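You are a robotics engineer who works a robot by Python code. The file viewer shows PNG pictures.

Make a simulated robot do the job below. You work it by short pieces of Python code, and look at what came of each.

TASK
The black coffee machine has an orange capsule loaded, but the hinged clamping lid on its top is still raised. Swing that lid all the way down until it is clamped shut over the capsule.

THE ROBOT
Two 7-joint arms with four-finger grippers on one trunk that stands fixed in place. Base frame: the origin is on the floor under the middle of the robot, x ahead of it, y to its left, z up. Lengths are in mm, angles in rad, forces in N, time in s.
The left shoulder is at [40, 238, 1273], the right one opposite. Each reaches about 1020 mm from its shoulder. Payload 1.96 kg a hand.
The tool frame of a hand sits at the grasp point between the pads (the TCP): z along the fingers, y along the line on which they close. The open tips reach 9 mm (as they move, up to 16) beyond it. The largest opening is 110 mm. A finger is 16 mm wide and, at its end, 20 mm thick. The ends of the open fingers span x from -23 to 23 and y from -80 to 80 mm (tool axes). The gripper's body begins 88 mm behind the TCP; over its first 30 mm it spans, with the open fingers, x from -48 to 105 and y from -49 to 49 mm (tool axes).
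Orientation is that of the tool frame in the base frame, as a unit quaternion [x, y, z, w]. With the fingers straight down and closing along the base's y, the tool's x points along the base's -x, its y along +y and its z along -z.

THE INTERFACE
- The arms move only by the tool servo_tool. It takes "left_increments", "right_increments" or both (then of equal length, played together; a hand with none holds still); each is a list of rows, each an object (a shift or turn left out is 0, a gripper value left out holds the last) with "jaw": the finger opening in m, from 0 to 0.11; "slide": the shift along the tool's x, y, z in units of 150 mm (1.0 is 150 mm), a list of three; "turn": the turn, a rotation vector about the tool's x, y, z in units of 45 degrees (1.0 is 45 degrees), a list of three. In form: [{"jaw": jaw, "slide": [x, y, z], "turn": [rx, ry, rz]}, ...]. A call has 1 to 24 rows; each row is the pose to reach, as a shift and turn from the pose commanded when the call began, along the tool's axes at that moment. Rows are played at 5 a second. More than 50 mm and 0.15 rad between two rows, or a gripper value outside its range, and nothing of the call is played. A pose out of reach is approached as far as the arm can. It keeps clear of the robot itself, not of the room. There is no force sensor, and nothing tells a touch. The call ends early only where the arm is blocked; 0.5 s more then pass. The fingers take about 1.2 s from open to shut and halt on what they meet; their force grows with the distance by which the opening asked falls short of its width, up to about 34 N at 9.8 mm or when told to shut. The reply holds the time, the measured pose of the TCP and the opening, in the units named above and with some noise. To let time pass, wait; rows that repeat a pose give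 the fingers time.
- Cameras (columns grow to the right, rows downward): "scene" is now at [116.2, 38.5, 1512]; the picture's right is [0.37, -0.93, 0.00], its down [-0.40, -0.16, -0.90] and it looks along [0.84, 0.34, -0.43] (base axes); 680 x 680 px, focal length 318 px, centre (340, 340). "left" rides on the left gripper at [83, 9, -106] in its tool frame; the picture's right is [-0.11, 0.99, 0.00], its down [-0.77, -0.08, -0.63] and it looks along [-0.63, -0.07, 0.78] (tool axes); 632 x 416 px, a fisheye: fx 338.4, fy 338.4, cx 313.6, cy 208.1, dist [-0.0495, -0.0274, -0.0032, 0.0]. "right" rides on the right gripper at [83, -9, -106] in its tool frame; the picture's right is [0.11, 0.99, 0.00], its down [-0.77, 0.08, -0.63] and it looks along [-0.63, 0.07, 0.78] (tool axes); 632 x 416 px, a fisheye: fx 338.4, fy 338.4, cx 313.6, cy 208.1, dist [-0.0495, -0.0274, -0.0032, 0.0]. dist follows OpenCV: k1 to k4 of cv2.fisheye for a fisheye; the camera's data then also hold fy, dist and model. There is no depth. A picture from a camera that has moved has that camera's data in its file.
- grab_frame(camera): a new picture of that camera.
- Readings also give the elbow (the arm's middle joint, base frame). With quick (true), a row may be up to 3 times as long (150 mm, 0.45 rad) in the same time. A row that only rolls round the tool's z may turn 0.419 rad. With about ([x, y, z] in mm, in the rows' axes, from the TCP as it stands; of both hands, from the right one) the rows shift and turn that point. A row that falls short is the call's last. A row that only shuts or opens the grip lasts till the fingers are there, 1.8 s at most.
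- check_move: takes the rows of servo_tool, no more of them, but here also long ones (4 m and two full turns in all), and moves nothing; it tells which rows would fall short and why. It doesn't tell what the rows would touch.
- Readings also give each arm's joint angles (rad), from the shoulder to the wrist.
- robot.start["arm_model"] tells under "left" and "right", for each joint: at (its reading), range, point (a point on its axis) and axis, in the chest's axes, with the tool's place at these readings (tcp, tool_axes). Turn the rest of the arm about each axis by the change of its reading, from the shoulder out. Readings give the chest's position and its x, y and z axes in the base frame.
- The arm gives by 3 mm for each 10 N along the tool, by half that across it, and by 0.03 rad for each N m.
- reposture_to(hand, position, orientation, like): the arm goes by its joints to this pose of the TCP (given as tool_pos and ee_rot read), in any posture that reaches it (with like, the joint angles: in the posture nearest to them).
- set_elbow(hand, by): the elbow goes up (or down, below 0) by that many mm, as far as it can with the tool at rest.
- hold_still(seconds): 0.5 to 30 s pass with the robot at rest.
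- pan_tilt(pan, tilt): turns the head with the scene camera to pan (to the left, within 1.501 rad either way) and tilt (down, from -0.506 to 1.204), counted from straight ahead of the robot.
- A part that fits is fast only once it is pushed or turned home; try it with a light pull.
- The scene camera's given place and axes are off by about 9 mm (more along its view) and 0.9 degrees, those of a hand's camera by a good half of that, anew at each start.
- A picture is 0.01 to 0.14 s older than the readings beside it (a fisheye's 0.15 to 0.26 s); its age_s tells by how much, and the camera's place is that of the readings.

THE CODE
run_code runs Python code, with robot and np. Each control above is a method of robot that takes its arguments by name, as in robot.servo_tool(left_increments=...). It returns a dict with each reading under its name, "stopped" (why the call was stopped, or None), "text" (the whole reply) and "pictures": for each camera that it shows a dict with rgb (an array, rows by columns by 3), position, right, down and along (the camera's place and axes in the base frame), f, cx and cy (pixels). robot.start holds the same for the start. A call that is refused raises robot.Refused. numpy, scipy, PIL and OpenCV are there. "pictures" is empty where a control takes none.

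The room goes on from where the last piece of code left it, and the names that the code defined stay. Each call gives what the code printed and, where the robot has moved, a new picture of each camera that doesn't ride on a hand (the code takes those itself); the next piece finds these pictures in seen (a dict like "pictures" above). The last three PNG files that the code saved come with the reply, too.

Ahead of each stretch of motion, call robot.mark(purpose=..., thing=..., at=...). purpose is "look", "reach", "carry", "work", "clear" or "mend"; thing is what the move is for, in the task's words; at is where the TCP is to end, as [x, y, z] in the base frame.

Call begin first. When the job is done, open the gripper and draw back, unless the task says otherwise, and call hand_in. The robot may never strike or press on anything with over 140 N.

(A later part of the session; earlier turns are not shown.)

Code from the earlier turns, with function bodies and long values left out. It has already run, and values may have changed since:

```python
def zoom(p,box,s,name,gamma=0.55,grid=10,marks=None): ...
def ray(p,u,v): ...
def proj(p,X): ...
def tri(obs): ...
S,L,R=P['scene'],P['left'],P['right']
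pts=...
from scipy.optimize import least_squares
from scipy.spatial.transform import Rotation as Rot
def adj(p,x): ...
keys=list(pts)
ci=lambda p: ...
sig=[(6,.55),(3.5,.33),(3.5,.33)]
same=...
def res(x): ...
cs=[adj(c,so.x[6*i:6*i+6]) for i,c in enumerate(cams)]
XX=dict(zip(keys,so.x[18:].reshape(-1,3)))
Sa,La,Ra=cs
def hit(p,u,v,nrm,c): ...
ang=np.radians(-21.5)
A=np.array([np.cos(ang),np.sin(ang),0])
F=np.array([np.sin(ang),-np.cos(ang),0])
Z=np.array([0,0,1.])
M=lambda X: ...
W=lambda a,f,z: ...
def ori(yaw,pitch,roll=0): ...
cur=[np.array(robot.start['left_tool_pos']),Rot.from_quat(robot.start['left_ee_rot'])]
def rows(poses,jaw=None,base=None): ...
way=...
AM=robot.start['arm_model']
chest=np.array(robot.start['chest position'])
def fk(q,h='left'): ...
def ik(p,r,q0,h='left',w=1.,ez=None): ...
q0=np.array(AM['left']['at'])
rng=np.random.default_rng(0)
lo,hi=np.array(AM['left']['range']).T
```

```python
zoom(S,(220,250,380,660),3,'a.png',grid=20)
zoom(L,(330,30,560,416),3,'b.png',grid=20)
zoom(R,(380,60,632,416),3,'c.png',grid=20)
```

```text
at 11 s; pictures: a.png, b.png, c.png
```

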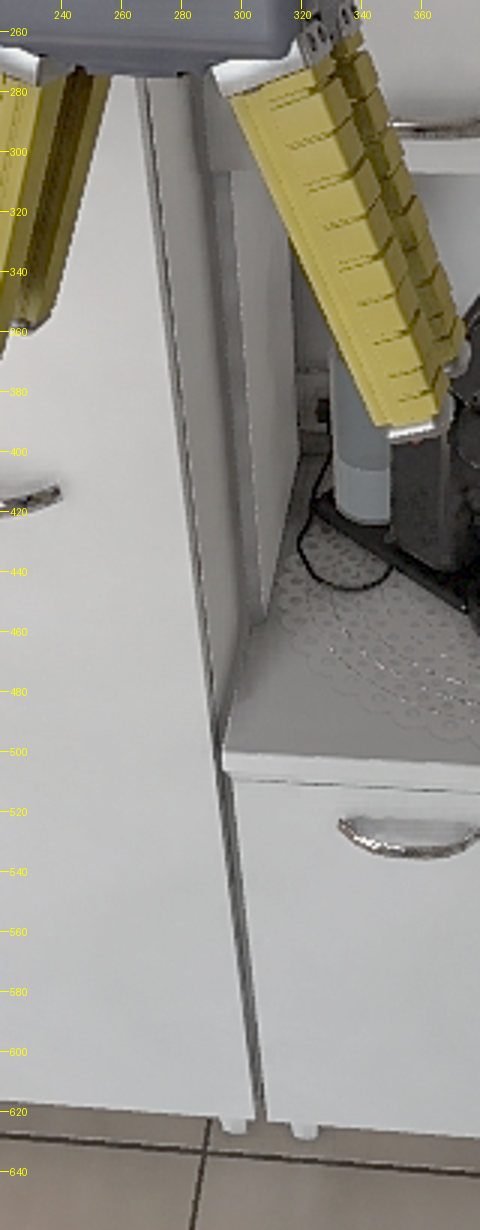

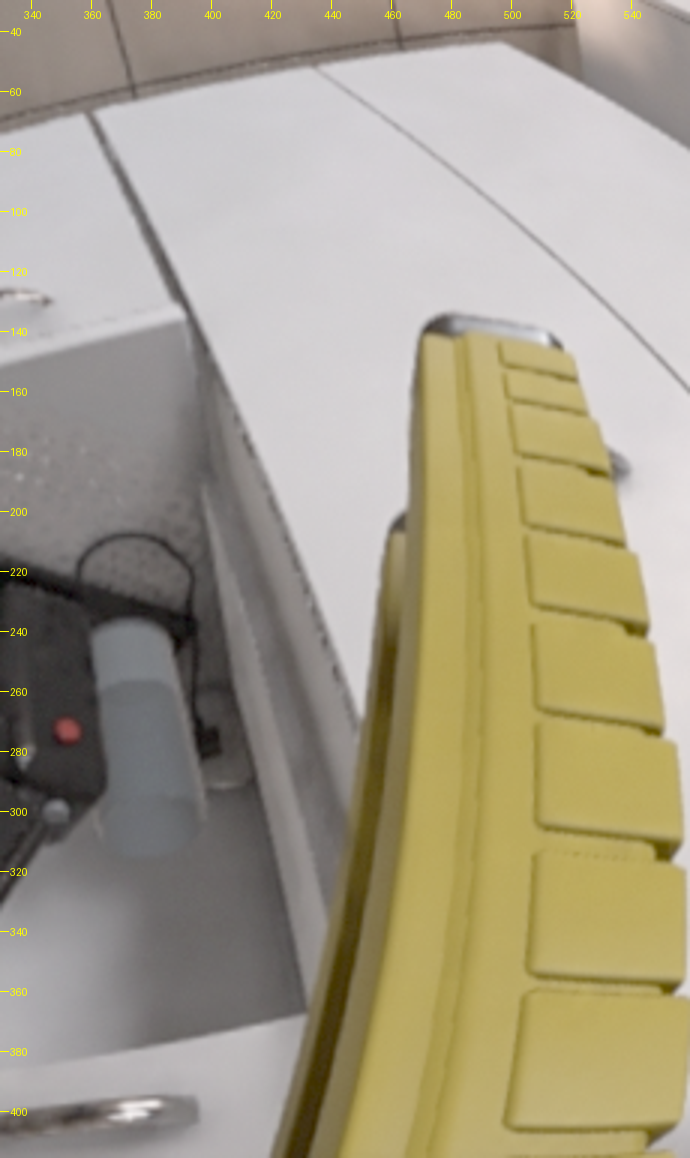

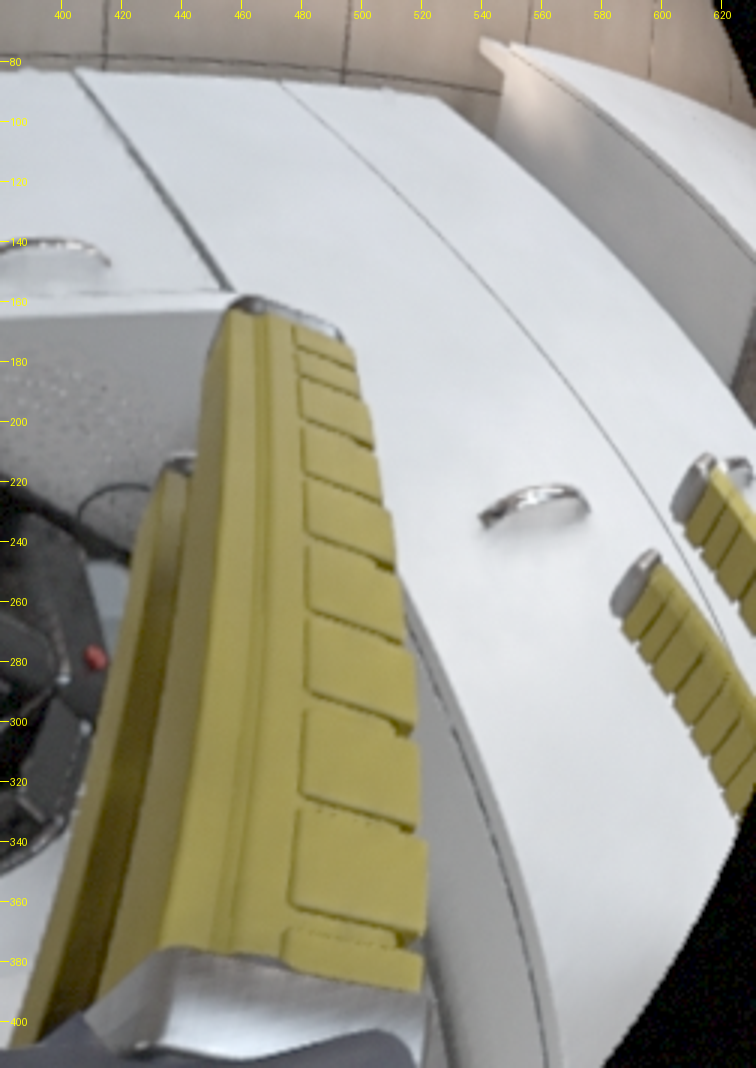

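```python
N=np.array([.949,.316,0]);T=np.array([-.316,.949,0])
def vline(obs):
    Am=[];b=[]
    for p,u,v in obs:
        o,d=ray(p,u,v);nn=np.array([-d[1],d[0]]);nn/=np.linalg.norm(nn);Am.append(nn);b.append(nn@o[:2])
    x=np.linalg.lstsq(np.array(Am),np.array(b),rcond=None)[0];return x,np.array(Am)@x-b
c,e=vline([(Sa,264.5,278),(Sa,284.5,450),(La,449,268),(La,425,205),(Ra,567,412),(Ra,540,310)])
print(c,e,c@N[:2],c@T[:2]);corner=c
print('upper edge',[ (lambda X:(X@N,X@T))(hit(p,u,v,Z,1273)) for p,u,v in[(La,431,367),(La,330,386),(Sa,296,307),(Sa,570,310)]])
def segd(a,b,c):
    a,b=a[:2],b[:2];t=np.clip((c-a)@(b-a)/((b-a)@(b-a)),0,1);return np.linalg.norm(a+t*(b-a)-c)
tp=W(705,-522,1135)
for h in('left','right'):
  print(h)
  for yaw in(0,10,20):
    for pit in(20,28,35):
      for ez in(1450,1300,1100):
        qs=np.array([1.9,.4,-2.2,1.5,-2.7,1.1,-1.6]) if h=='left' else np.array([1.9,.2,-2.,1.5,-2.7,1.1,-1.6])
        q,e,er,pp=ik(tp,ori(yaw,pit),qs,h,ez=ez,w=.3)
        if e<1.5:print(yaw,pit,q.round(2),'elb',pp[3].round(),'p4',pp[4].round(),'wr',pp[5].round(),'clr',round(min(segd(pp[3],pp[4],c),segd(pp[4],pp[5],c))))
```

```text
[588.17604037 375.6822266 ] [-0.00368677  0.28803744 -0.81443982  0.57617135  0.34942786 -0.39999923] 676.8946459188522 170.65880429009374
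upper edge [(np.float64(777.0687575643478), np.float64(121.37788779998263)), (np.float64(782.3756789828149), np.float64(-38.81054568568599)), (np.float64(775.7675424548734), np.float64(137.3264605783968)), (np.float64(781.7385636461858), np.float64(-454.95249506156483))]
left
0 28 [ 2.07  0.39 -2.57  1.57 -2.83  0.72 -1.23] elb [ 420.  388. 1447.] p4 [ 511.  345. 1391.] wr [ 646.  227. 1242.] clr 74
0 28 [ 1.67  0.64 -1.82  1.57 -2.86  1.06 -2.01] elb [ 414.  476. 1303.] p4 [ 507.  410. 1286.] wr [ 647.  228. 1243.] clr 44
0 35 [ 2.07  0.39 -2.53  1.52 -2.49  0.64 -1.51] elb [ 418.  390. 1450.] p4 [ 513.  347. 1402.] wr [ 661.  227. 1266.] clr 70
0 35 [ 1.66  0.62 -1.73  1.52 -2.68  1.12 -2.22] elb [ 418.  470. 1300.] p4 [ 513.  407. 1291.] wr [ 661.  227. 1266.] clr 38
10 28 [ 2.06  0.32 -2.56  1.55 -2.72  0.9  -1.28] elb [ 429.  358. 1450.] p4 [ 518.  312. 1394.] wr [ 649.  192. 1242.] clr 94
10 35 [ 2.06  0.34 -2.51  1.5  -2.46  0.84 -1.5 ] elb [ 427.  366. 1450.] p4 [ 520.  319. 1402.] wr [ 663.  195. 1266.] clr 87
10 35 [ 1.65  0.57 -1.73  1.5  -2.81  1.32 -2.13] elb [ 431.  448. 1300.] p4 [ 523.  380. 1291.] wr [ 663.  195. 1266.] clr 49
20 20 [ 2.02  0.24 -2.57  1.54 -2.84  1.21 -1.22] elb [ 444.  325. 1435.] p4 [ 528.  276. 1374.] wr [ 646.  154. 1214.] clr 116
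20 28 [ 2.05  0.24 -2.57  1.5  -2.6   1.06 -1.31] elb [ 438.  325. 1449.] p4 [ 527.  278. 1394.] wr [ 658.  158. 1242.] clr 115
20 35 [ 2.05  0.26 -2.51  1.45 -2.39  0.99 -1.49] elb [ 436.  335. 1450.] p4 [ 529.  287. 1403.] wr [ 672.  163. 1266.] clr 106
20 35 [ 1.68  0.49 -1.77  1.45 -2.86  1.5  -2.05] elb [ 444.  419. 1309.] p4 [ 535.  350. 1298.] wr [ 672.  164. 1266.] clr 58
right
0 20 [ 1.68 -0.39 -2.11  0.75 -2.72  1.14 -1.74] elb [ 438.  -44. 1300.] p4 [ 519.   36. 1283.] wr [ 633.  227. 1213.] clr 155
0 28 [ 1.67 -0.39 -2.01  0.67 -2.56  1.14 -1.96] elb [ 437.  -41. 1300.] p4 [ 522.   36. 1291.] wr [ 646.  227. 1242.] clr 159
10 20 [ 1.67 -0.27 -2.    0.91 -2.83  1.03 -1.75] elb [ 459.  -93. 1300.] p4 [ 535.  -10. 1280.] wr [ 636.  190. 1213.] clr 192
10 28 [ 1.66 -0.27 -1.9   0.84 -2.64  1.03 -2.  ] elb [ 457.  -89. 1300.] p4 [ 538.   -8. 1288.] wr [ 649.  192. 1242.] clr 193
10 35 [ 1.66 -0.3  -1.83  0.73 -2.46  1.05 -2.22] elb [ 453.  -76. 1300.] p4 [ 539.   -0. 1295.] wr [ 663.  195. 1266.] clr 196
20 20 [ 1.66 -0.18 -1.96  0.99 -2.85  0.84 -1.75] elb [ 470. -130. 1300.] p4 [ 546.  -47. 1279.] wr [ 646.  154. 1213.] clr 229
20 28 [ 1.66 -0.19 -1.87  0.92 -2.59  0.86 -2.06] elb [ 468. -124. 1300.] p4 [ 549.  -43. 1287.] wr [ 658.  159. 1242.] clr 228
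20 35 [ 1.65 -0.22 -1.8   0.82 -2.39  0.91 -2.33] elb [ 465. -110. 1300.] p4 [ 550.  -34. 1294.] wr [ 672.  163. 1266.] clr 228
at 11 s; pictures: none, as the robot has not moved
```

```python
from scipy.spatial.transform import Slerp
cur=[np.array(robot.start['right_tool_pos']),Rot.from_quat(robot.start['right_ee_rot'])]
def bez(ctrl,r0,r1,n):
    ctrl=np.array(ctrl,float);sl=Slerp([0,1],Rot.concatenate([r0,r1]));out=[]
    for i in range(1,n+1):
        u=i/n;s=0.4*u+0.6*(3*u*u-2*u**3);c=ctrl.copy()
        while len(c)>1:c=(1-s)*c[:-1]+s*c[1:]
        out.append((c[0],sl(min(s,1))))
    return out
pre=(np.array([665,150,1200.]),ori(10,42))
path=bez([cur[0],[590,-30,1290],pre[0]],cur[1],pre[1],14)
print(robot.check_move(right_increments=rows(path))['text'])
way=[(W(660,-505,1150),ori(10,30)),(W(705,-522,1135),ori(10,28)),(W(712,-480,1125),ori(10,30)),(W(718,-450,1095),ori(10,38)),(W(722,-435,1055),ori(10,45))]
print(robot.check_move(right_increments=rows(path+way))['text'])
q=np.array(AM['right']['at'])
for p,r in path+way:
    q,e,er,pp=ik(p,r,q,'right');print(p.round(),q.round(2),round(e,1),pp[3].round(),pp[5].round())
```

```text
every row is in reach
every row is in reach
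[ 369.  -95. 1360.] [ 2.07  0.49 -1.21  2.05 -1.78  2.34 -2.42] 0.0 [ 391. -421. 1476.] [ 362.  -96. 1588.]
[ 393.  -87. 1352.] [ 2.06  0.48 -1.25  2.03 -1.84  2.3  -2.44] 0.0 [ 394. -417. 1473.] [ 376.  -89. 1580.]
[ 422.  -76. 1342.] [ 2.05  0.47 -1.29  2.01 -1.91  2.26 -2.46] 0.0 [ 400. -411. 1469.] [ 393.  -80. 1568.]
[ 454.  -62. 1330.] [ 2.03  0.45 -1.32  1.98 -1.98  2.21 -2.46] 0.0 [ 407. -401. 1462.] [ 410.  -69. 1553.]
[ 486.  -45. 1316.] [ 2.    0.42 -1.36  1.95 -2.06  2.15 -2.46] 0.0 [ 417. -389. 1454.] [ 427.  -54. 1536.]
[ 519.  -25. 1302.] [ 1.97  0.38 -1.39  1.92 -2.15  2.08 -2.44] 0.0 [ 427. -374. 1444.] [ 443.  -37. 1517.]
[ 549.   -3. 1287.] [ 1.94  0.34 -1.42  1.89 -2.24  2.02 -2.41] 0.0 [ 437. -357. 1433.] [ 458.  -18. 1495.]
[ 577.   21. 1271.] [ 1.91  0.3  -1.45  1.85 -2.33  1.96 -2.38] 0.0 [ 447. -337. 1421.] [ 470.    4. 1471.]
[ 601.   47. 1256.] [ 1.88  0.25 -1.48  1.82 -2.42  1.9  -2.34] 0.0 [ 456. -316. 1408.] [ 479.   26. 1447.]
[ 621.   72. 1241.] [ 1.85  0.2  -1.51  1.78 -2.5   1.85 -2.3 ] 0.0 [ 464. -294. 1395.] [ 487.   49. 1424.]
[ 638.   96. 1228.] [ 1.82  0.15 -1.54  1.74 -2.58  1.81 -2.26] 0.0 [ 469. -273. 1383.] [ 492.   71. 1401.]
[ 650.  118. 1216.] [ 1.8   0.11 -1.56  1.71 -2.65  1.78 -2.23] 0.0 [ 473. -253. 1372.] [ 495.   91. 1381.]
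[ 659.  137. 1207.] [ 1.78  0.07 -1.58  1.67 -2.71  1.75 -2.2 ] 0.0 [ 475. -236. 1363.] [ 497.  108. 1364.]
[ 665.  150. 1200.] [ 1.76  0.04 -1.6   1.65 -2.75  1.74 -2.18] 0.0 [ 476. -224. 1357.] [ 498.  121. 1352.]
[ 799.  228. 1150.] [ 1.62 -0.19 -1.68  1.08 -2.86  1.31 -2.12] 0.0 [ 468. -122. 1290.] [ 605.  194. 1264.]
[ 847.  227. 1135.] [ 1.56 -0.25 -1.66  0.84 -2.85  1.13 -2.15] 0.0 [ 461.  -96. 1265.] [ 649.  192. 1242.]
[ 838.  186. 1125.] [ 1.57 -0.13 -1.68  1.02 -2.85  1.19 -2.13] 0.0 [ 475. -148. 1268.] [ 644.  151. 1239.]
[ 833.  156. 1095.] [ 1.56 -0.08 -1.66  1.05 -2.71  1.22 -2.25] 0.0 [ 479. -170. 1263.] [ 656.  124. 1235.]
[ 831.  140. 1055.] [ 1.52 -0.08 -1.65  0.99 -2.6   1.22 -2.36] 0.0 [ 478. -171. 1247.] [ 672.  112. 1216.]
at 15 s; pictures: scene
```

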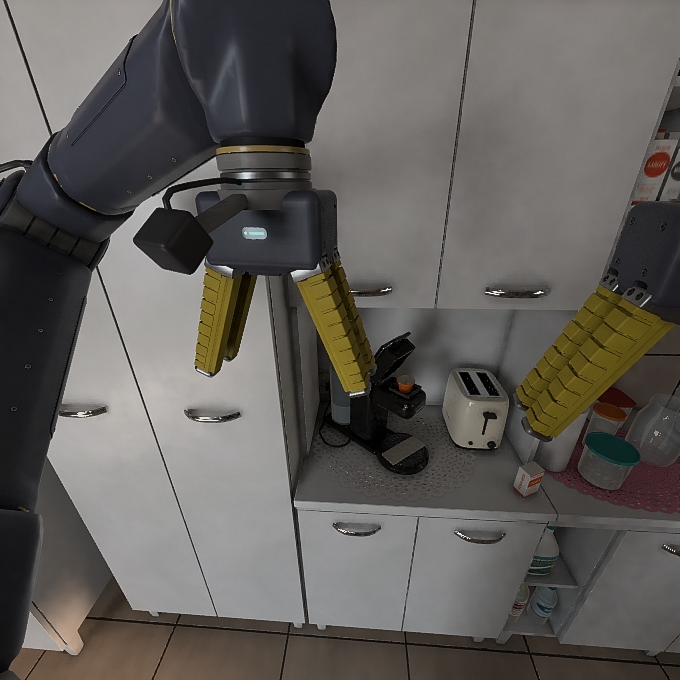

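```python
robot.mark(purpose='reach',thing='hinged clamping lid of the coffee machine',at=pre[0].tolist())
r=robot.servo_tool(right_increments=rows(path,jaw=np.clip(np.linspace(.1,-.02,14),0,.11)))
print(r['text']);cur=[pre[0].copy(),pre[1]]
R2=robot.grab_frame(camera='right')['pictures']['right'];L2=robot.grab_frame(camera='left')['pictures']['left']
print({k:v for k,v in R2.items() if k!='rgb'})
zoom(R2,(0,0,632,416),2,'a.png',grid=40)
zoom(L2,(150,110,470,416),3,'b.png',grid=20)
```

```text
clock: 18.3
left_tool_pos: [321.6, 174.1, 1372.3]
left_ee_rot: [-0.069, 0.998, 0.0, 0.0]
left_finger_gap: 110.0
left_joint angles: [2.133, 0.686, -1.183, 2.162, -1.655, 2.384, -2.204]
left_elbow: [340.1, 493.2, 1476.3]
right_tool_pos: [665.9, 149.7, 1198.9]
right_ee_rot: [-0.081, 0.91, 0.036, 0.406]
right_finger_gap: 0.2
right_joint angles: [1.876, 0.033, -1.74, 1.649, -2.592, 1.571, -2.025]
right_elbow: [464.2, -219.6, 1401.7]
right joints allow a turn about the tool's z of: [5.236, -1.571]
chest position: [0.6, -0.0, 1272.9]
chest axes: [[1.0, 0.0, 0.0], [0.0, 1.0, -0.0001], [0.0, 0.0001, 1.0]]
head pan, tilt: [0.38, 0.442]
{'position': array([ 534.3,  117.9, 1209.3]), 'right': array([-0.2439,  0.9666, -0.0784]), 'down': array([0.0336, 0.0892, 0.9955]), 'along': array([ 0.9692,  0.2402, -0.0543]), 'f': 338.4, 'cx': 313.6, 'cy': 208.1, 'fy': 338.4, 'dist': array([-0.0495, -0.0274, -0.0032,  0.    ]), 'model': 'fisheye', 'age_s': 0.206}
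at 18 s; pictures: scene, a.png, b.png
```

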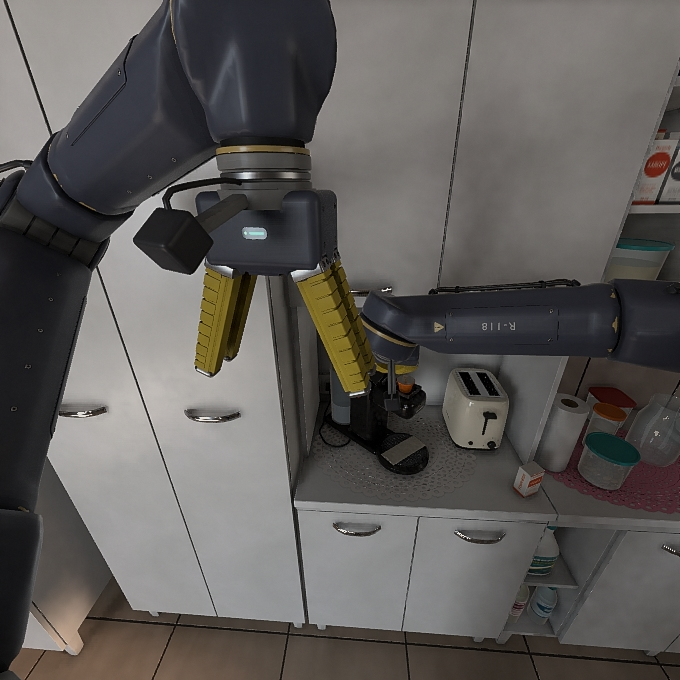

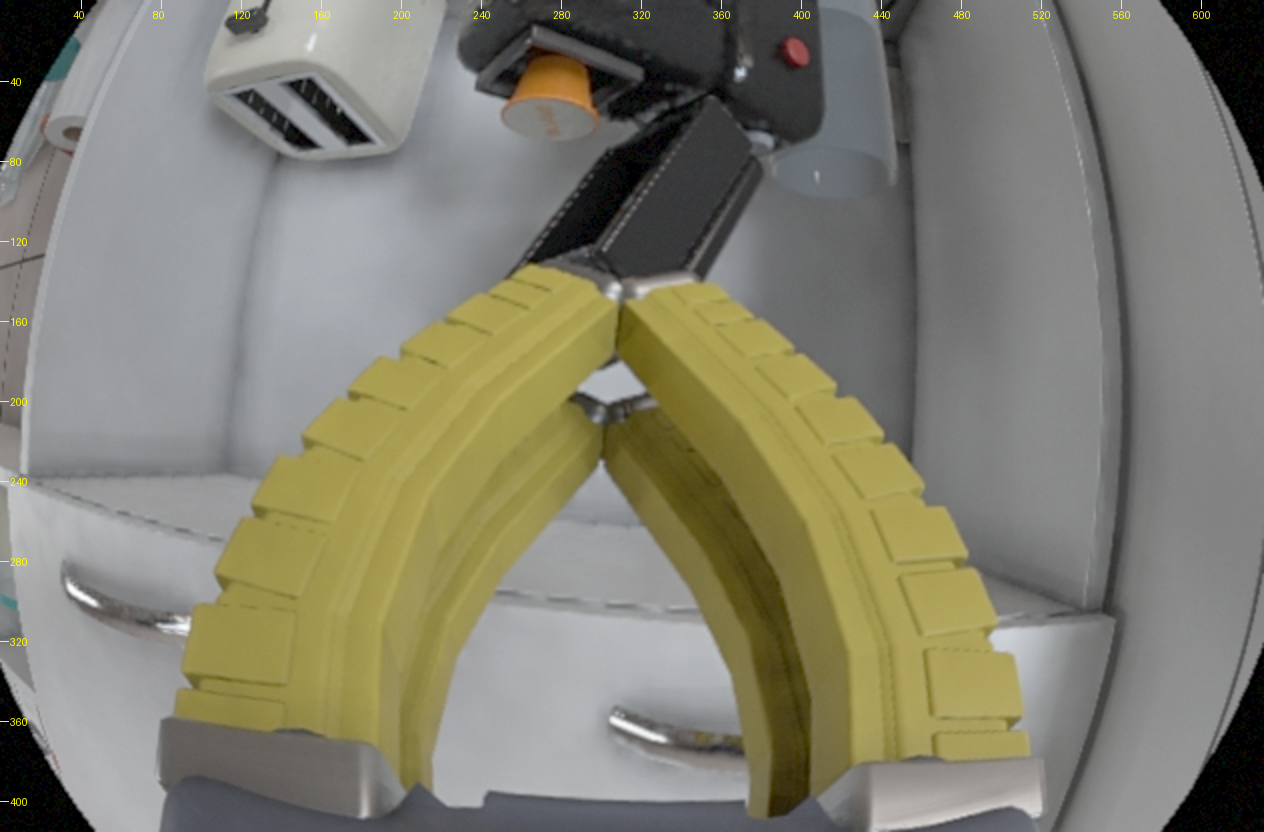

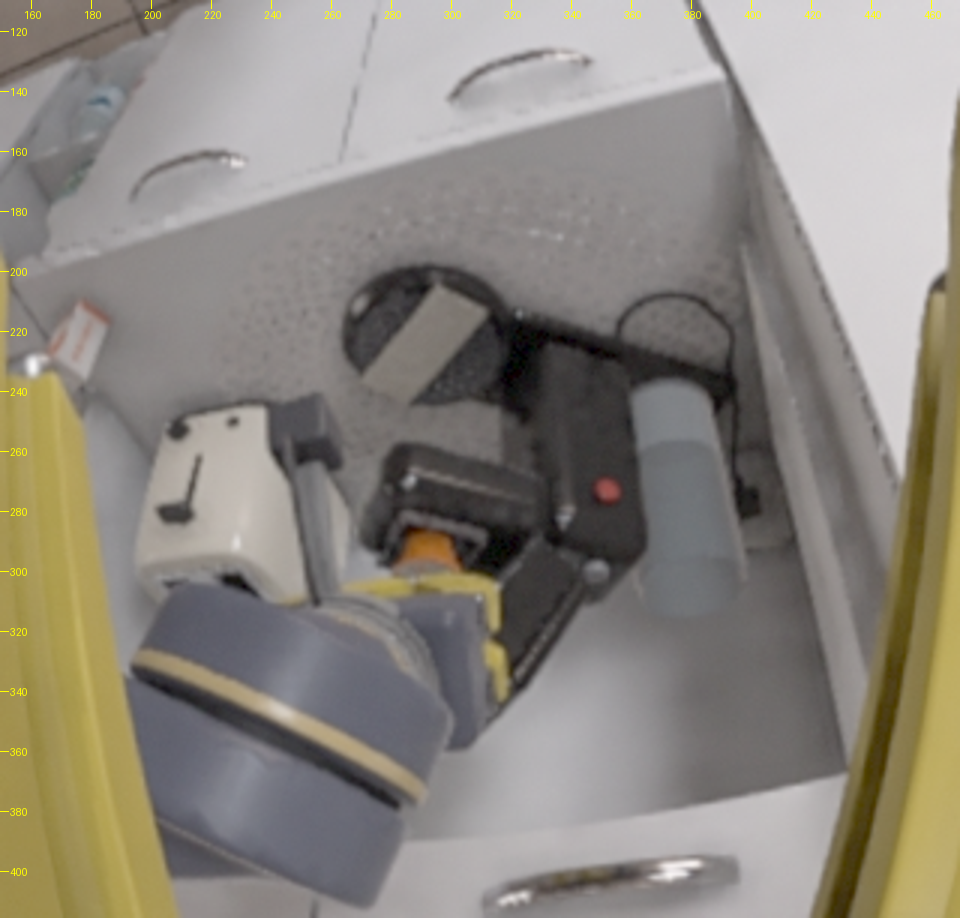

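```python
zoom(R2,(220,0,450,150),5,'a.png',grid=10)
tp_,tr_=np.array(r['right_tool_pos']),Rot.from_quat(r['right_ee_rot'])
ex=tr_.apply([1,0,0])
for u,v in[(309,143),(263,132),(222,158),(200,177),(174,196),(151,218),(126,250),(107,286),(91,335),(80,360),(350,140),(380,160),(417,193),(461,243),(498,312),(521,380)]:
    Xw=hit(R2,u,v,ex,ex@tp_+23);print(u,v,tr_.inv().apply(Xw-tp_).round(1))
```

```text
309 143 [23.  -3.6  5.2]
263 132 [ 23.  -21.8  11.4]
222 158 [ 23.  -33.3 -10.3]
200 177 [ 23.  -37.8 -22.6]
174 196 [ 23.  -43.1 -33.1]
151 218 [ 23.  -46.8 -43.6]
126 250 [ 23.  -49.5 -56.5]
107 286 [ 23.  -50.2 -68.6]
91 335 [ 23.  -49.4 -82.6]
80 360 [ 23.  -50.3 -89.6]
350 140 [23.  12.6 11.2]
380 160 [23.  22.6 -2.3]
417 193 [ 23.   32.3 -21.1]
461 243 [ 23.   40.9 -43.9]
498 312 [ 23.   44.5 -68.7]
521 380 [ 23.   45.4 -89.2]
at 18 s; pictures: a.png
```

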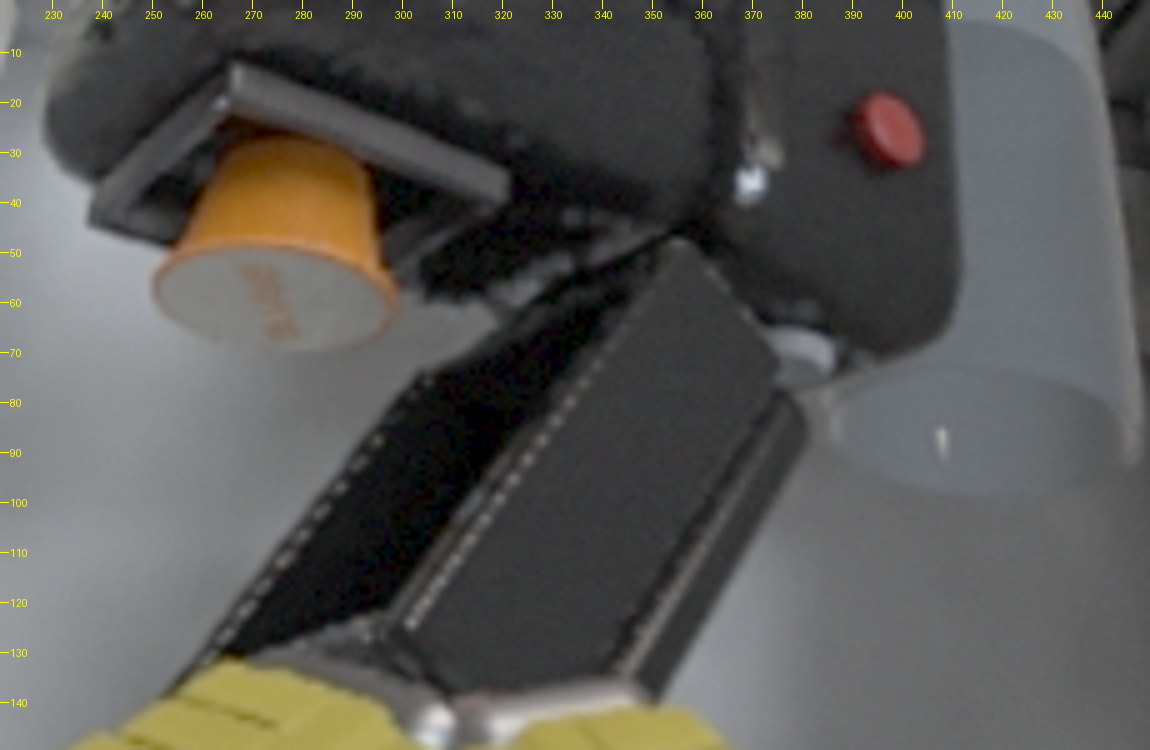

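```python
pts['capsule top'].append((R2,274.7,59))
pts['lid bottom near front'].append((R2,300,126))
pts['lid bottom near back'].append((R2,355,46.5))
pts['red'].append((R2,398,25))
pts['cradle near front']=[(R,362,278.5),(R2,266.5,11.5),(S,408.3,399)]
pts['cradle near back']=[(L,311.5,290),(R,382.5,290),(R2,321,39)]
pts['cradle far front']=[(S,420.7,386.5),(R,345,292.5),(R2,237.5,44)]
pts['hinge near']=[(L,348.2,300),(R2,379.5,75)]
pts['lever'].append((R2,122,11))
pts['uh'].append((R2,305,357))
pts['lid top near back']=[(L,343.5,304),(R2,376.5,77.5)]
keys=list(pts)
def adj2(p,x):
    B=np.c_[p['right'],p['down'],p['along']];return adj(p,np.r_[B@x[:3],B@x[3:6]])
cid=lambda p:0 if p is S else 1 if p is L else 2
def res(x):
    XX=x[18:].reshape(-1,3);r=[];cc={id(p):adj2(p,x[6*cid(p):6*cid(p)+6]) for p in(S,L,R,R2)}
    for i in range(3): r+=list(x[6*i:6*i+3]/sig[i][0]/[1,1,1.8])+list(x[6*i+3:6*i+6]/np.radians(sig[i][1]))
    for j,k in enumerate(keys):
        for p,u,v in pts[k]: r+=list((proj(cc[id(p)],XX[j])-[u,v])/(1. if p is R2 else .7))
    for a,b in same: r.append((XX[keys.index(a),2]-XX[keys.index(b),2])/3)
    return np.array(r)
so=least_squares(res,np.r_[np.zeros(18),np.array([tri(pts[k])[0] for k in keys]).ravel()],loss='soft_l1',x_scale='jac')
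for i in range(3): print(so.x[6*i:6*i+3].round(1),np.degrees(so.x[6*i+3:6*i+6]).round(2))
cal=so.x[:18].reshape(3,6);Sa,La,Ra,R2a=[adj2(p,cal[cid(p)]) for p in(S,L,R,R2)]
XX=dict(zip(keys,so.x[18:].reshape(-1,3)))
for k in keys: print(k,XX[k].round(1),M(XX[k]),[(proj(adj2(p,cal[cid(p)]),XX[k])-[u,v]).round(1).tolist() for p,u,v in pts[k]])
a0=M(XX['lid bottom near front'])[0]
for u,v in[(375,72),(376.5,77.5),(381,84),(352,139),(345,135)]:print(M(hit(R2a,u,v,A,a0)))
print('cupboard edge',[(lambda X:(round(X@T),round(X[2])))(hit(R2a,u,v,N,782)) for u,v in[(250,296),(350,305),(100,267)]])
print('handle',[(lambda X:(round(X@T),round(X[2])))(hit(R2a,u,v,N,755)) for u,v in[(350,366),(370,368)]])
for u,v in[(309,143),(263,132),(200,177),(151,218),(107,286),(350,140),(417,193),(461,243),(498,312)]:
    Xw=hit(R2a,u,v,ex,ex@tp_+23);print(u,v,tr_.inv().apply(Xw-tp_).round(1))
```

```text
[  2.4  -5.7 -16.3] [-0.84 -0.49  0.3 ]
[ 0.9 -5.   8.8] [-0.02 -0.13  0.15]
[-0.2  1.2 -4.3] [-0.49  0.47 -0.2 ]
plate near-front [753.3 141.6 819.3] [ 649.  -407.9  819.3] [[0.2, 0.2], [-0.1, 0.0], [0.3, 0.3]]
plate near-back [779.7 183.4 820.3] [ 658.2 -456.4  820.3] [[-0.2, 0.0], [0.2, -0.0], [-0.5, -0.1]]
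plate far-front [865.1  71.  818.3] [ 778.9 -383.2  818.3] [[0.3, -0.4], [-0.1, 0.0], [0.4, -0.2]]
plate far-back [893.4 113.5 819.8] [ 789.7 -433.1  819.8] [[0.5, -0.4], [0.4, -0.6], [-0.1, 0.1]]
capsule top [ 834.3  143.2 1052.5] [ 723.7 -439.  1052.5] [[0.2, 0.2], [-0.1, 0.5], [-0.0, -0.4], [0.4, 0.2]]
lid bottom near front [ 797.3  167.1 1131.3] [ 680.6 -447.7 1131.3] [[-1.1, -0.2], [0.7, -1.0], [-0.1, 0.1], [-1.2, 0.2]]
lid bottom far front [ 880.9  134.  1130.6] [ 770.5 -447.5 1130.6] [[-0.1, -0.0], [-0.2, -0.0], [0.1, 0.1]]
lid top near front [ 810.2  193.5 1148.4] [ 682.9 -476.9 1148.4] [[1.1, 0.8], [0.3, 0.5], [0.3, -0.1]]
lid top far front [ 886.8  160.6 1148.8] [ 766.2 -474.4 1148.8] [[0.7, 0.4], [0.3, 0.9], [0.2, -0.4]]
lip far tip [ 877.   150.5 1173.2] [ 760.8 -461.5 1173.2] [[0.0, 0.2], [0.0, -0.0], [0.0, 0.2]]
lid bottom near back [ 813.2  219.5 1029.9] [ 676.2 -502.2 1029.9] [[-0.3, -0.5], [-0.7, 0.0], [-0.3, 0.5], [0.6, -0.8]]
hinge near [ 853.4  265.3 1035.3] [ 696.7 -559.6 1035.3] [[-0.3, 1.4], [0.5, -0.7]]
red [825.8 275.8 974.7] [ 667.2 -559.3  974.7] [[0.1, 0.2], [0.2, -0.1], [-0.2, -0.1]]
cradle near front [ 792.4  124.7 1023.2] [ 691.6 -406.4 1023.2] [[-0.1, -0.3], [-0.1, 0.3], [-0.2, 0.0]]
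cradle far front [ 842.6  102.3 1034.8] [ 746.5 -404.  1034.8] [[-0.2, 0.3], [0.1, 1.9], [-0.2, -0.5]]
cradle near back [ 818.1  184.1 1028.6] [ 693.7 -471.1 1028.6] [[0.1, -0.8], [-0.0, 0.2], [-0.2, 0.4]]
upper seam [ 803.8   88.7 1276.4] [ 715.4 -377.1 1276.4] [[-0.0, -0.4], [-0.0, 0.2], [-0.0, -0.6]]
lower seam [701.   52.9 716.3] [ 632.8 -306.2  716.3] [[-0.1, 0.3], [-0.1, 0.3], [0.1, 0.1]]
knob [ 940.  -112.7  818.8] [ 915.9 -239.6  818.8] [[-0.1, -0.2], [-0.0, -0.5], [-0.1, 0.2]]
dot [924.9 -54.1 818.2] [ 880.4 -288.6  818.2] [[0.2, -0.1], [0.1, -0.3], [0.1, 0.2]]
lever [920.5 -87.  937.8] [ 888.4 -256.4  937.8] [[-0.4, 0.2], [-0.6, -0.1], [-0.1, 0.3], [0.3, 0.1]]
box [ 806.2 -192.8  788.9] [ 820.7 -116.1  788.9] [[-0.0, -0.7], [0.1, -0.4], [-0.2, -0.3]]
h1a [621.8 268.8 674.5] [ 480.  -478.   674.5] [[0.4, 0.4], [0.4, 1.1], [0.1, -0.4]]
h1b [660.3 147.  674.5] [ 560.4 -378.8  674.5] [[0.1, 0.7], [-0.1, 0.1], [0.2, 0.7]]
h2a [726.8 -45.5 674. ] [ 692.9 -224.   674. ] [[-0.2, -0.2], [-0.2, 0.1], [-0.1, -0.3]]
h2b [ 768.  -167.5  674.2] [ 776.  -125.7  674.2] [[-0.6, 0.3], [-0.4, 0.7], [-0.1, -0.1]]
uh [ 772.   182.1 1316.3] [ 651.5 -452.4 1316.3] [[0.0, -0.1], [-0.3, 0.0], [0.3, -0.1]]
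counter left [586.1 364.1 770.2] [ 411.9 -553.6  770.2] [[0.0, -0.0], [0.0, -0.0]]
upper left [ 592.1  319.3 1321.3] [ 433.8 -514.1 1321.3] [[0.1, -1.0], [-0.0, -0.5]]
lid top near back [ 838.9  253.9 1049.4] [ 687.5 -543.7 1049.4] [[0.3, -1.2], [-0.5, 0.7]]
[ 680.6 -535.1 1047.1]
[ 680.6 -537.5 1052.9]
[ 680.6 -544.6 1058.1]
[ 680.6 -507.4 1129.2]
[ 680.6 -498.5 1127.4]
cupboard edge [(-116, 1269), (-41, 1268), (-264, 1268)]
handle [(-38, 1306), (-24, 1307)]
309 143 [23.  -2.8  2.1]
263 132 [ 23.  -21.2   8.1]
200 177 [ 23.  -37.6 -25.9]
151 218 [ 23.  -46.9 -47.1]
107 286 [ 23.  -50.6 -72.3]
350 140 [23.  13.6  8.3]
417 193 [ 23.   33.8 -24. ]
461 243 [ 23.   42.7 -47.1]
498 312 [ 23.   46.4 -72.5]
at 18 s; pictures: none, as the robot has not moved
```

```python
# hand point clouds (tool frame)
zz=np.linspace(-88,12,26);ww=np.interp(zz,[-88,-72,-47,-25,-3,12],[49,49,45,36,25,17])
fing=np.array([[x,s*w*k,z] for z,w in zip(zz,ww) for s in(-1,1) for k in(1,.8,.6) for x in(-23,23)])
g=np.linspace(-1,1,7)
body=np.array([[48*x,49*y,z] for x in g for y in g for z in np.linspace(-150,-88,6)])
an=np.linspace(0,2*np.pi,24)
wr=np.array([[r_*np.cos(t),r_*np.sin(t),z] for z,r_ in[(-160,45),(-175,65),(-200,65),(-230,65),(-260,65),(-290,65)] for t in an])
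cam=np.array([[x,y,z] for x in np.linspace(70,125,5) for y in np.linspace(-35,15,4) for z in np.linspace(-150,-90,5)])
H=np.array([-512.,1027.]);TH0=60.
def lidax(th):
    t=np.radians(th);return np.cos(t)*F+np.sin(t)*Z,-np.sin(t)*F+np.cos(t)*Z
e0,n0=lidax(TH0);Hw=W(0,*H)
print('top pts (s,h)',[(round((W(0,*p)-Hw)@e0),round((W(0,*p)-Hw)@n0)) for p in[(-544.6,1058),(-507,1129),(-477,1148),(-461,1173),(-447.7,1131),(-502,1030)]])
HT=45.
def lidc(Pw,th):
    e,n=lidax(th);return np.c_[Pw@A,(Pw-Hw)@e,(Pw-Hw)@n]
def boxd(Pc,lo,hi):return np.linalg.norm(np.maximum(np.maximum(np.array(lo)-Pc,Pc-np.array(hi)),0),axis=1).min()
def pose(th,a,s,rot,gap=0):
    e,n=lidax(th);p=a*A+Hw+s*e;c=lidc(p+rot.apply(fing),th);m=(c[:,0]>678)&(c[:,1]<135)
    k=np.argmin(np.where(m,c[:,2],1e9));return p+n*(HT-c[k,2]+gap),c[k],fing[k]
def clear(p,rot,th):
    allp=p+rot.apply(np.r_[fing,body,wr,cam]);c=np.c_[allp@N,allp@T,allp[:,2]]
    bc=lidc(p+rot.apply(np.r_[body,cam]),th);fc=lidc(p+rot.apply(fing),th)
    return dict(cab=round(boxd(c,[780,-900,1268],[2e3,900,3e3])),handle=round(boxd(c,[750,-80,1297],[800,60,1330])),body=round(boxd(bc,[676,5,0],[772,152,HT])),fing=round(boxd(fc,[676,5,0],[772,152,HT])))
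tab=np.array([#th a s yaw pitch roll
[60,700,92,8,28,-42],[50,703,95,8,28,-38],[40,707,97,8,30,-31],[30,712,99,8,34,-22],[20,717,100,8,39,-13],[10,721,100,8,44,-6],[0,723,100,8,48,0]],float)
def arc(th,gap=0):
    v=[np.interp(-th,-tab[:,0],tab[:,i]) for i in range(1,6)];rot=ori(*v[2:]);p,c,k=pose(th,v[0],v[1],rot,gap);return p,rot,c,k
for th,gap in[(60,15),(60,0),(50,0),(40,0),(30,0),(20,0),(10,0),(0,0)]:
    p,rot,c,k=arc(th,gap);print(th,M(p),p.round(),'n in tool',rot.inv().apply(lidax(th)[1]).round(2),'contact',c[:2].round(),k.round(),clear(p,rot,th))
```

```text
top pts (s,h) [(11, 44), (91, 47), (122, 30), (152, 29), (122, -4), (8, -7)]
60 [ 700.  -545.9 1152.8] [ 851.  251. 1153.] n in tool [-0.98  0.13  0.14] contact [684. 135.] [ 23. -26. -44.] {'cab': 0, 'handle': 4, 'body': 23, 'fing': 11}
60 [ 700.  -532.9 1145.3] [ 847.  239. 1145.] n in tool [-0.98  0.13  0.14] contact [684. 135.] [ 23. -26. -44.] {'cab': 0, 'handle': 12, 'body': 24, 'fing': 0}
50 [ 703.  -505.2 1145.3] [ 839.  212. 1145.] n in tool [-1.    0.07  0.03] contact [700. 134.] [ 23. -30. -28.] {'cab': 4, 'handle': 15, 'body': 29, 'fing': 0}
40 [ 707.  -482.7 1143. ] [ 835.  190. 1143.] n in tool [-0.99  0.06 -0.11] contact [724. 103.] [ 23. -17.  12.] {'cab': 7, 'handle': 17, 'body': 33, 'fing': 0}
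30 [ 712.  -462.1 1138.7] [ 832.  169. 1139.] n in tool [-0.96  0.08 -0.28] contact [725. 107.] [ 23. -17.  12.] {'cab': 12, 'handle': 15, 'body': 37, 'fing': 0}
20 [ 717.  -442.8 1129.4] [ 829.  149. 1129.] n in tool [-0.88  0.1  -0.46] contact [726. 111.] [ 23. -17.  12.] {'cab': 19, 'handle': 13, 'body': 43, 'fing': 0}
10 [ 721.  -426.  1114.9] [ 827.  132. 1115.] n in tool [-0.78  0.07 -0.62] contact [725. 115.] [ 23. -17.  12.] {'cab': 28, 'handle': 21, 'body': 54, 'fing': 0}
0 [ 723.  -412.  1096.3] [ 824.  118. 1096.] n in tool [-0.67  0.   -0.74] contact [723. 119.] [ 23. -17.  12.] {'cab': 27, 'handle': 28, 'body': 64, 'fing': 0}
at 18 s; pictures: none, as the robot has not moved
```

```python
for s in(60,72):
  for a in(692,):
    for pit in(16,20,24):
      for roll in(0,-20,-40):
        rot=ori(10,pit,roll);p,c,k=pose(60,a,s,rot,12)
        t=robot.check_move(right_increments=rows([(W(650,*M(p)[1:]),rot),(p,rot)]))['text'] if roll==-20 else ''
        print(s,a,pit,roll,M(p),'contact',c[:2].round(),k.round(),clear(p,rot,60),t[:110])
```

```text
60 692 16 0 [ 692.  -578.6 1134.7] contact [678.  77.] [ 23. -40. -36.] {'cab': 34, 'handle': 49, 'body': 30, 'fing': 7} 
60 692 16 -20 [ 692.  -577.5 1134.1] contact [680.  97.] [ 23. -44. -44.] {'cab': 34, 'handle': 50, 'body': 29, 'fing': 8} right hand would fall short: row 1, 2 (row 1: joint 2, 5 at its end (1 is at the shoulder); short by 9.0 mm an
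60 692 16 -40 [ 692.  -570.4 1130. ] contact [678. 116.] [ 23. -46. -52.] {'cab': 32, 'handle': 56, 'body': 22, 'fing': 10} 
60 692 20 0 [ 692.  -575.7 1133.1] contact [680.  77.] [ 23. -39. -32.] {'cab': 24, 'handle': 37, 'body': 28, 'fing': 6} 
60 692 20 -20 [ 692.  -577.4 1134.1] contact [678. 103.] [ 23. -45. -48.] {'cab': 23, 'handle': 36, 'body': 28, 'fing': 10} right hand would fall short: row 1, 2 (row 1: joint 2, 5 at its end (1 is at the shoulder); short by 4.0 mm an
60 692 20 -40 [ 692.  -568.3 1128.8] contact [680. 118.] [ 23. -46. -52.] {'cab': 24, 'handle': 43, 'body': 20, 'fing': 10} 
60 692 24 0 [ 692.  -574.8 1132.5] contact [679.  80.] [ 23. -39. -32.] {'cab': 12, 'handle': 25, 'body': 28, 'fing': 7} 
60 692 24 -20 [ 692.  -575.7 1133. ] contact [679. 106.] [ 23. -45. -48.] {'cab': 12, 'handle': 24, 'body': 26, 'fing': 10} right hand would fall short: row 2 (row 2: joint 2, 5 at its end (1 is at the shoulder); short by 31.0 mm and 
60 692 24 -40 [ 692. -567. 1128.] contact [679. 123.] [ 23. -46. -56.] {'cab': 17, 'handle': 30, 'body': 19, 'fing': 10} 
72 692 16 0 [ 692.  -572.6 1145.1] contact [678.  89.] [ 23. -40. -36.] {'cab': 32, 'handle': 42, 'body': 30, 'fing': 7} 
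72 692 16 -20 [ 692.  -571.5 1144.5] contact [680. 109.] [ 23. -44. -44.] {'cab': 26, 'handle': 42, 'body': 29, 'fing': 8} right hand would fall short: row 2 (row 2: joint 2, 5 at its end (1 is at the shoulder); short by 11.0 mm and 
72 692 16 -40 [ 692.  -564.4 1140.4] contact [678. 128.] [ 23. -46. -52.] {'cab': 24, 'handle': 46, 'body': 22, 'fing': 10} 
72 692 20 0 [ 692.  -569.7 1143.5] contact [680.  89.] [ 23. -39. -32.] {'cab': 23, 'handle': 30, 'body': 28, 'fing': 6} 
72 692 20 -20 [ 692.  -571.4 1144.5] contact [678. 115.] [ 23. -45. -48.] {'cab': 15, 'handle': 29, 'body': 28, 'fing': 10} every row is in reach
72 692 20 -40 [ 692.  -562.3 1139.2] contact [680. 130.] [ 23. -46. -52.] {'cab': 14, 'handle': 36, 'body': 20, 'fing': 10} 
72 692 24 0 [ 692.  -568.8 1142.9] contact [679.  92.] [ 23. -39. -32.] {'cab': 14, 'handle': 16, 'body': 28, 'fing': 7} 
72 692 24 -20 [ 692.  -569.7 1143.4] contact [679. 118.] [ 23. -45. -48.] {'cab': 7, 'handle': 16, 'body': 26, 'fing': 10} every row is in reach
72 692 24 -40 [ 692.  -561.  1138.4] contact [679. 135.] [ 23. -46. -56.] {'cab': 6, 'handle': 22, 'body': 19, 'fing': 10}
at 22 s; pictures: scene
```

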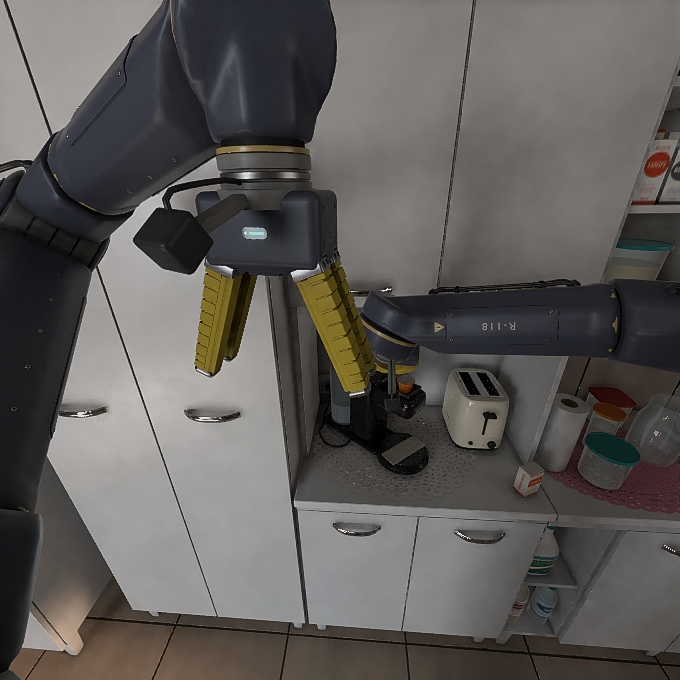

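```python
body=np.array([[33*sx+15*np.cos(t),34*sy+15*np.sin(t),z] for sx in(-1,0,1) for sy in(-1,0,1) for t in an[::2] for z in np.linspace(-145,-88,6)])
wr=np.array([[r_*np.cos(t),r_*np.sin(t),z] for z,r_ in[(-160,38),(-175,55),(-200,58),(-230,58),(-260,58),(-290,58)] for t in an])
tab=np.array([[60,688,68,12,19,-35],[50,691,76,12,21,-30],[40,696,84,14,25,-24],[30,702,90,17,30,-17],[20,709,94,21,36,-10],[10,715,97,25,42,-4],[0,718,97,28,46,0]],float)
for th,gap in[(60,12),(60,0),(50,0),(40,0),(30,0),(20,0),(10,0),(0,0)]:
    p,rot,c,k=arc(th,gap);print(th,M(p),p.round(),'contact',c[:2].round(),k.round(),clear(p,rot,th))
pin,rin,_,_=arc(60,12)
def approach(n=10):
    ctrl=np.array([cur[0],W(600,-520,1150),W(640,M(pin)[1]-8,M(pin)[2]),pin]);sl=Slerp([0,1],Rot.concatenate([cur[1],rin]));out=[]
    for i in range(1,n+1):
        u=i/n;s=0.4*u+0.6*(3*u*u-2*u**3);c=ctrl.copy()
        while len(c)>1:c=(1-s)*c[:-1]+s*c[1:]
        out.append((c[0],sl(min(1,s*1.1))))
    return out
ap=approach(11)
for p,rot in ap:print(M(p),clear(p,rot,60))
sw=[arc(th)[:2] for th in range(60,-1,-6)]
print(robot.check_move(right_increments=rows(ap+sw))['text'])
```

```text
60 [ 688.  -566.9 1137.2] [ 848.  275. 1137.] contact [680. 120.] [ 23. -45. -48.] {'cab': 26, 'handle': 49, 'body': 24, 'fing': 9}
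60 [ 688.  -556.5 1131.2] [ 844.  266. 1131.] contact [680. 120.] [ 23. -45. -48.] {'cab': 34, 'handle': 58, 'body': 24, 'fing': 0}
50 [ 691.  -526.9 1138.7] [ 836.  237. 1139.] contact [682. 134.] [ 23. -45. -48.] {'cab': 30, 'handle': 50, 'body': 23, 'fing': 0}
40 [ 696.  -494.8 1137.2] [ 829.  205. 1137.] contact [697. 132.] [ 23. -39. -32.] {'cab': 30, 'handle': 46, 'body': 27, 'fing': 0}
30 [ 702.  -469.7 1133.8] [ 825.  180. 1134.] contact [718.  94.] [ 23. -17.  12.] {'cab': 30, 'handle': 45, 'body': 31, 'fing': 0}
20 [ 709.  -448.4 1127.1] [ 824.  157. 1127.] contact [722. 102.] [ 23. -17.  12.] {'cab': 30, 'handle': 43, 'body': 38, 'fing': 0}
10 [ 715.  -428.9 1114.5] [ 822.  137. 1115.] contact [725. 109.] [ 23. -17.  12.] {'cab': 32, 'handle': 53, 'body': 49, 'fing': 0}
0 [ 718.  -415.  1096.6] [ 820.  123. 1097.] contact [726. 114.] [ 23. -17.  12.] {'cab': 40, 'handle': 67, 'body': 60, 'fing': 0}
[ 569.3 -403.3 1192.7] {'cab': 88, 'handle': 86, 'body': 192, 'fing': 95}
[ 577.5 -430.8 1182.9] {'cab': 81, 'handle': 69, 'body': 171, 'fing': 77}
[ 588.1 -461.4 1172.3] {'cab': 71, 'handle': 55, 'body': 148, 'fing': 61}
[ 600.5 -491.5 1162.1] {'cab': 51, 'handle': 45, 'body': 125, 'fing': 51}
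[ 614.3 -518.1 1153.5] {'cab': 33, 'handle': 41, 'body': 105, 'fing': 48}
[ 628.8 -539.2 1146.8] {'cab': 28, 'handle': 39, 'body': 87, 'fing': 34}
[ 643.5 -554.  1142.1] {'cab': 27, 'handle': 41, 'body': 72, 'fing': 28}
[ 657.6 -562.9 1139.3] {'cab': 27, 'handle': 47, 'body': 57, 'fing': 23}
[ 670.4 -566.9 1137.9] {'cab': 28, 'handle': 51, 'body': 43, 'fing': 18}
[ 680.8 -567.7 1137.3] {'cab': 28, 'handle': 52, 'body': 32, 'fing': 13}
[ 688.  -566.9 1137.2] {'cab': 26, 'handle': 49, 'body': 24, 'fing': 9}
every row is in reach
at 26 s; pictures: scene
```

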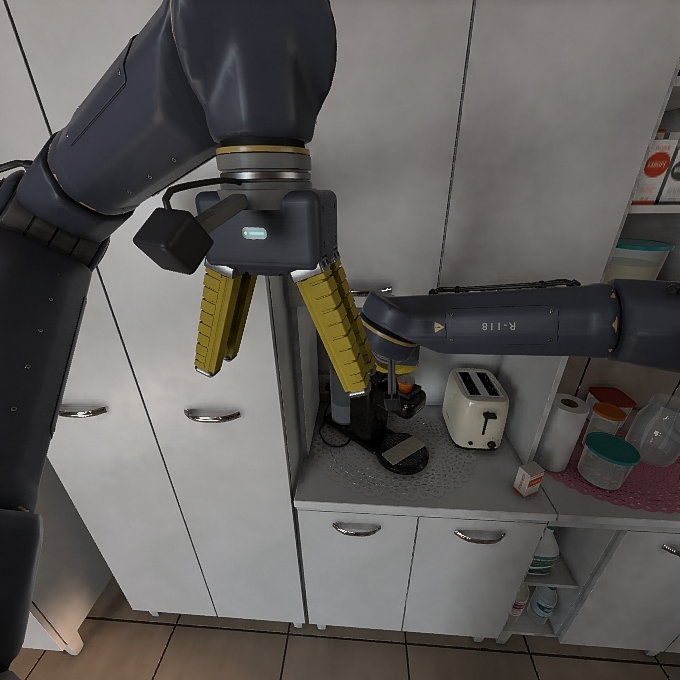

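```python
robot.mark(purpose='reach',thing='hinged clamping lid of the coffee machine',at=pin.tolist())
r=robot.servo_tool(right_increments=rows(ap))
def rep(r,tgt):
    p=np.array(r['right_tool_pos']);q=Rot.from_quat(r['right_ee_rot'])
    print('stopped',r['stopped'],'pos',M(p),'err(a,f,z)',M(p-tgt[0]),'rot err',(q*tgt[1].inv()).as_rotvec().round(3),r['right_joint angles'],r['right_elbow'],r['right_finger_gap'])
rep(r,ap[-1]);print(r['text'][:300]);cur=[ap[-1][0].copy(),ap[-1][1]]
def look():
    a=robot.grab_frame(camera='right')['pictures']['right'];b=robot.grab_frame(camera='left')['pictures']['left']
    zoom(a,(0,0,632,416),2,'a.png',grid=40);zoom(b,(220,170,440,416),4,'b.png',grid=20);return adj2(a,cal[2]),adj2(b,cal[1])
R3,L3=look()
```

```text
stopped None pos [ 688.3 -566.2 1135.9] err(a,f,z) [ 0.3  0.8 -1.3] rot err [ 0.    -0.001 -0.004] [1.641, -0.396, -2.042, 0.703, -2.744, 0.916, -2.377] [435.1, -39.9, 1285.7] 0.2
clock: 28.5
left_tool_pos: [321.6, 173.9, 1372.4]
left_ee_rot: [-0.069, 0.998, 0.0, 0.0]
left_finger_gap: 110.0
left_joint angles: [2.133, 0.686, -1.183, 2.162, -1.655, 2.384, -2.204]
left_elbow: [340.1, 493.2, 1476.3]
right_tool_pos: [847.9, 274.5, 1135.9]
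right_ee_rot: [-0.323, 0.747, -0.117, 0.56
at 29 s; pictures: scene, a.png, b.png
```

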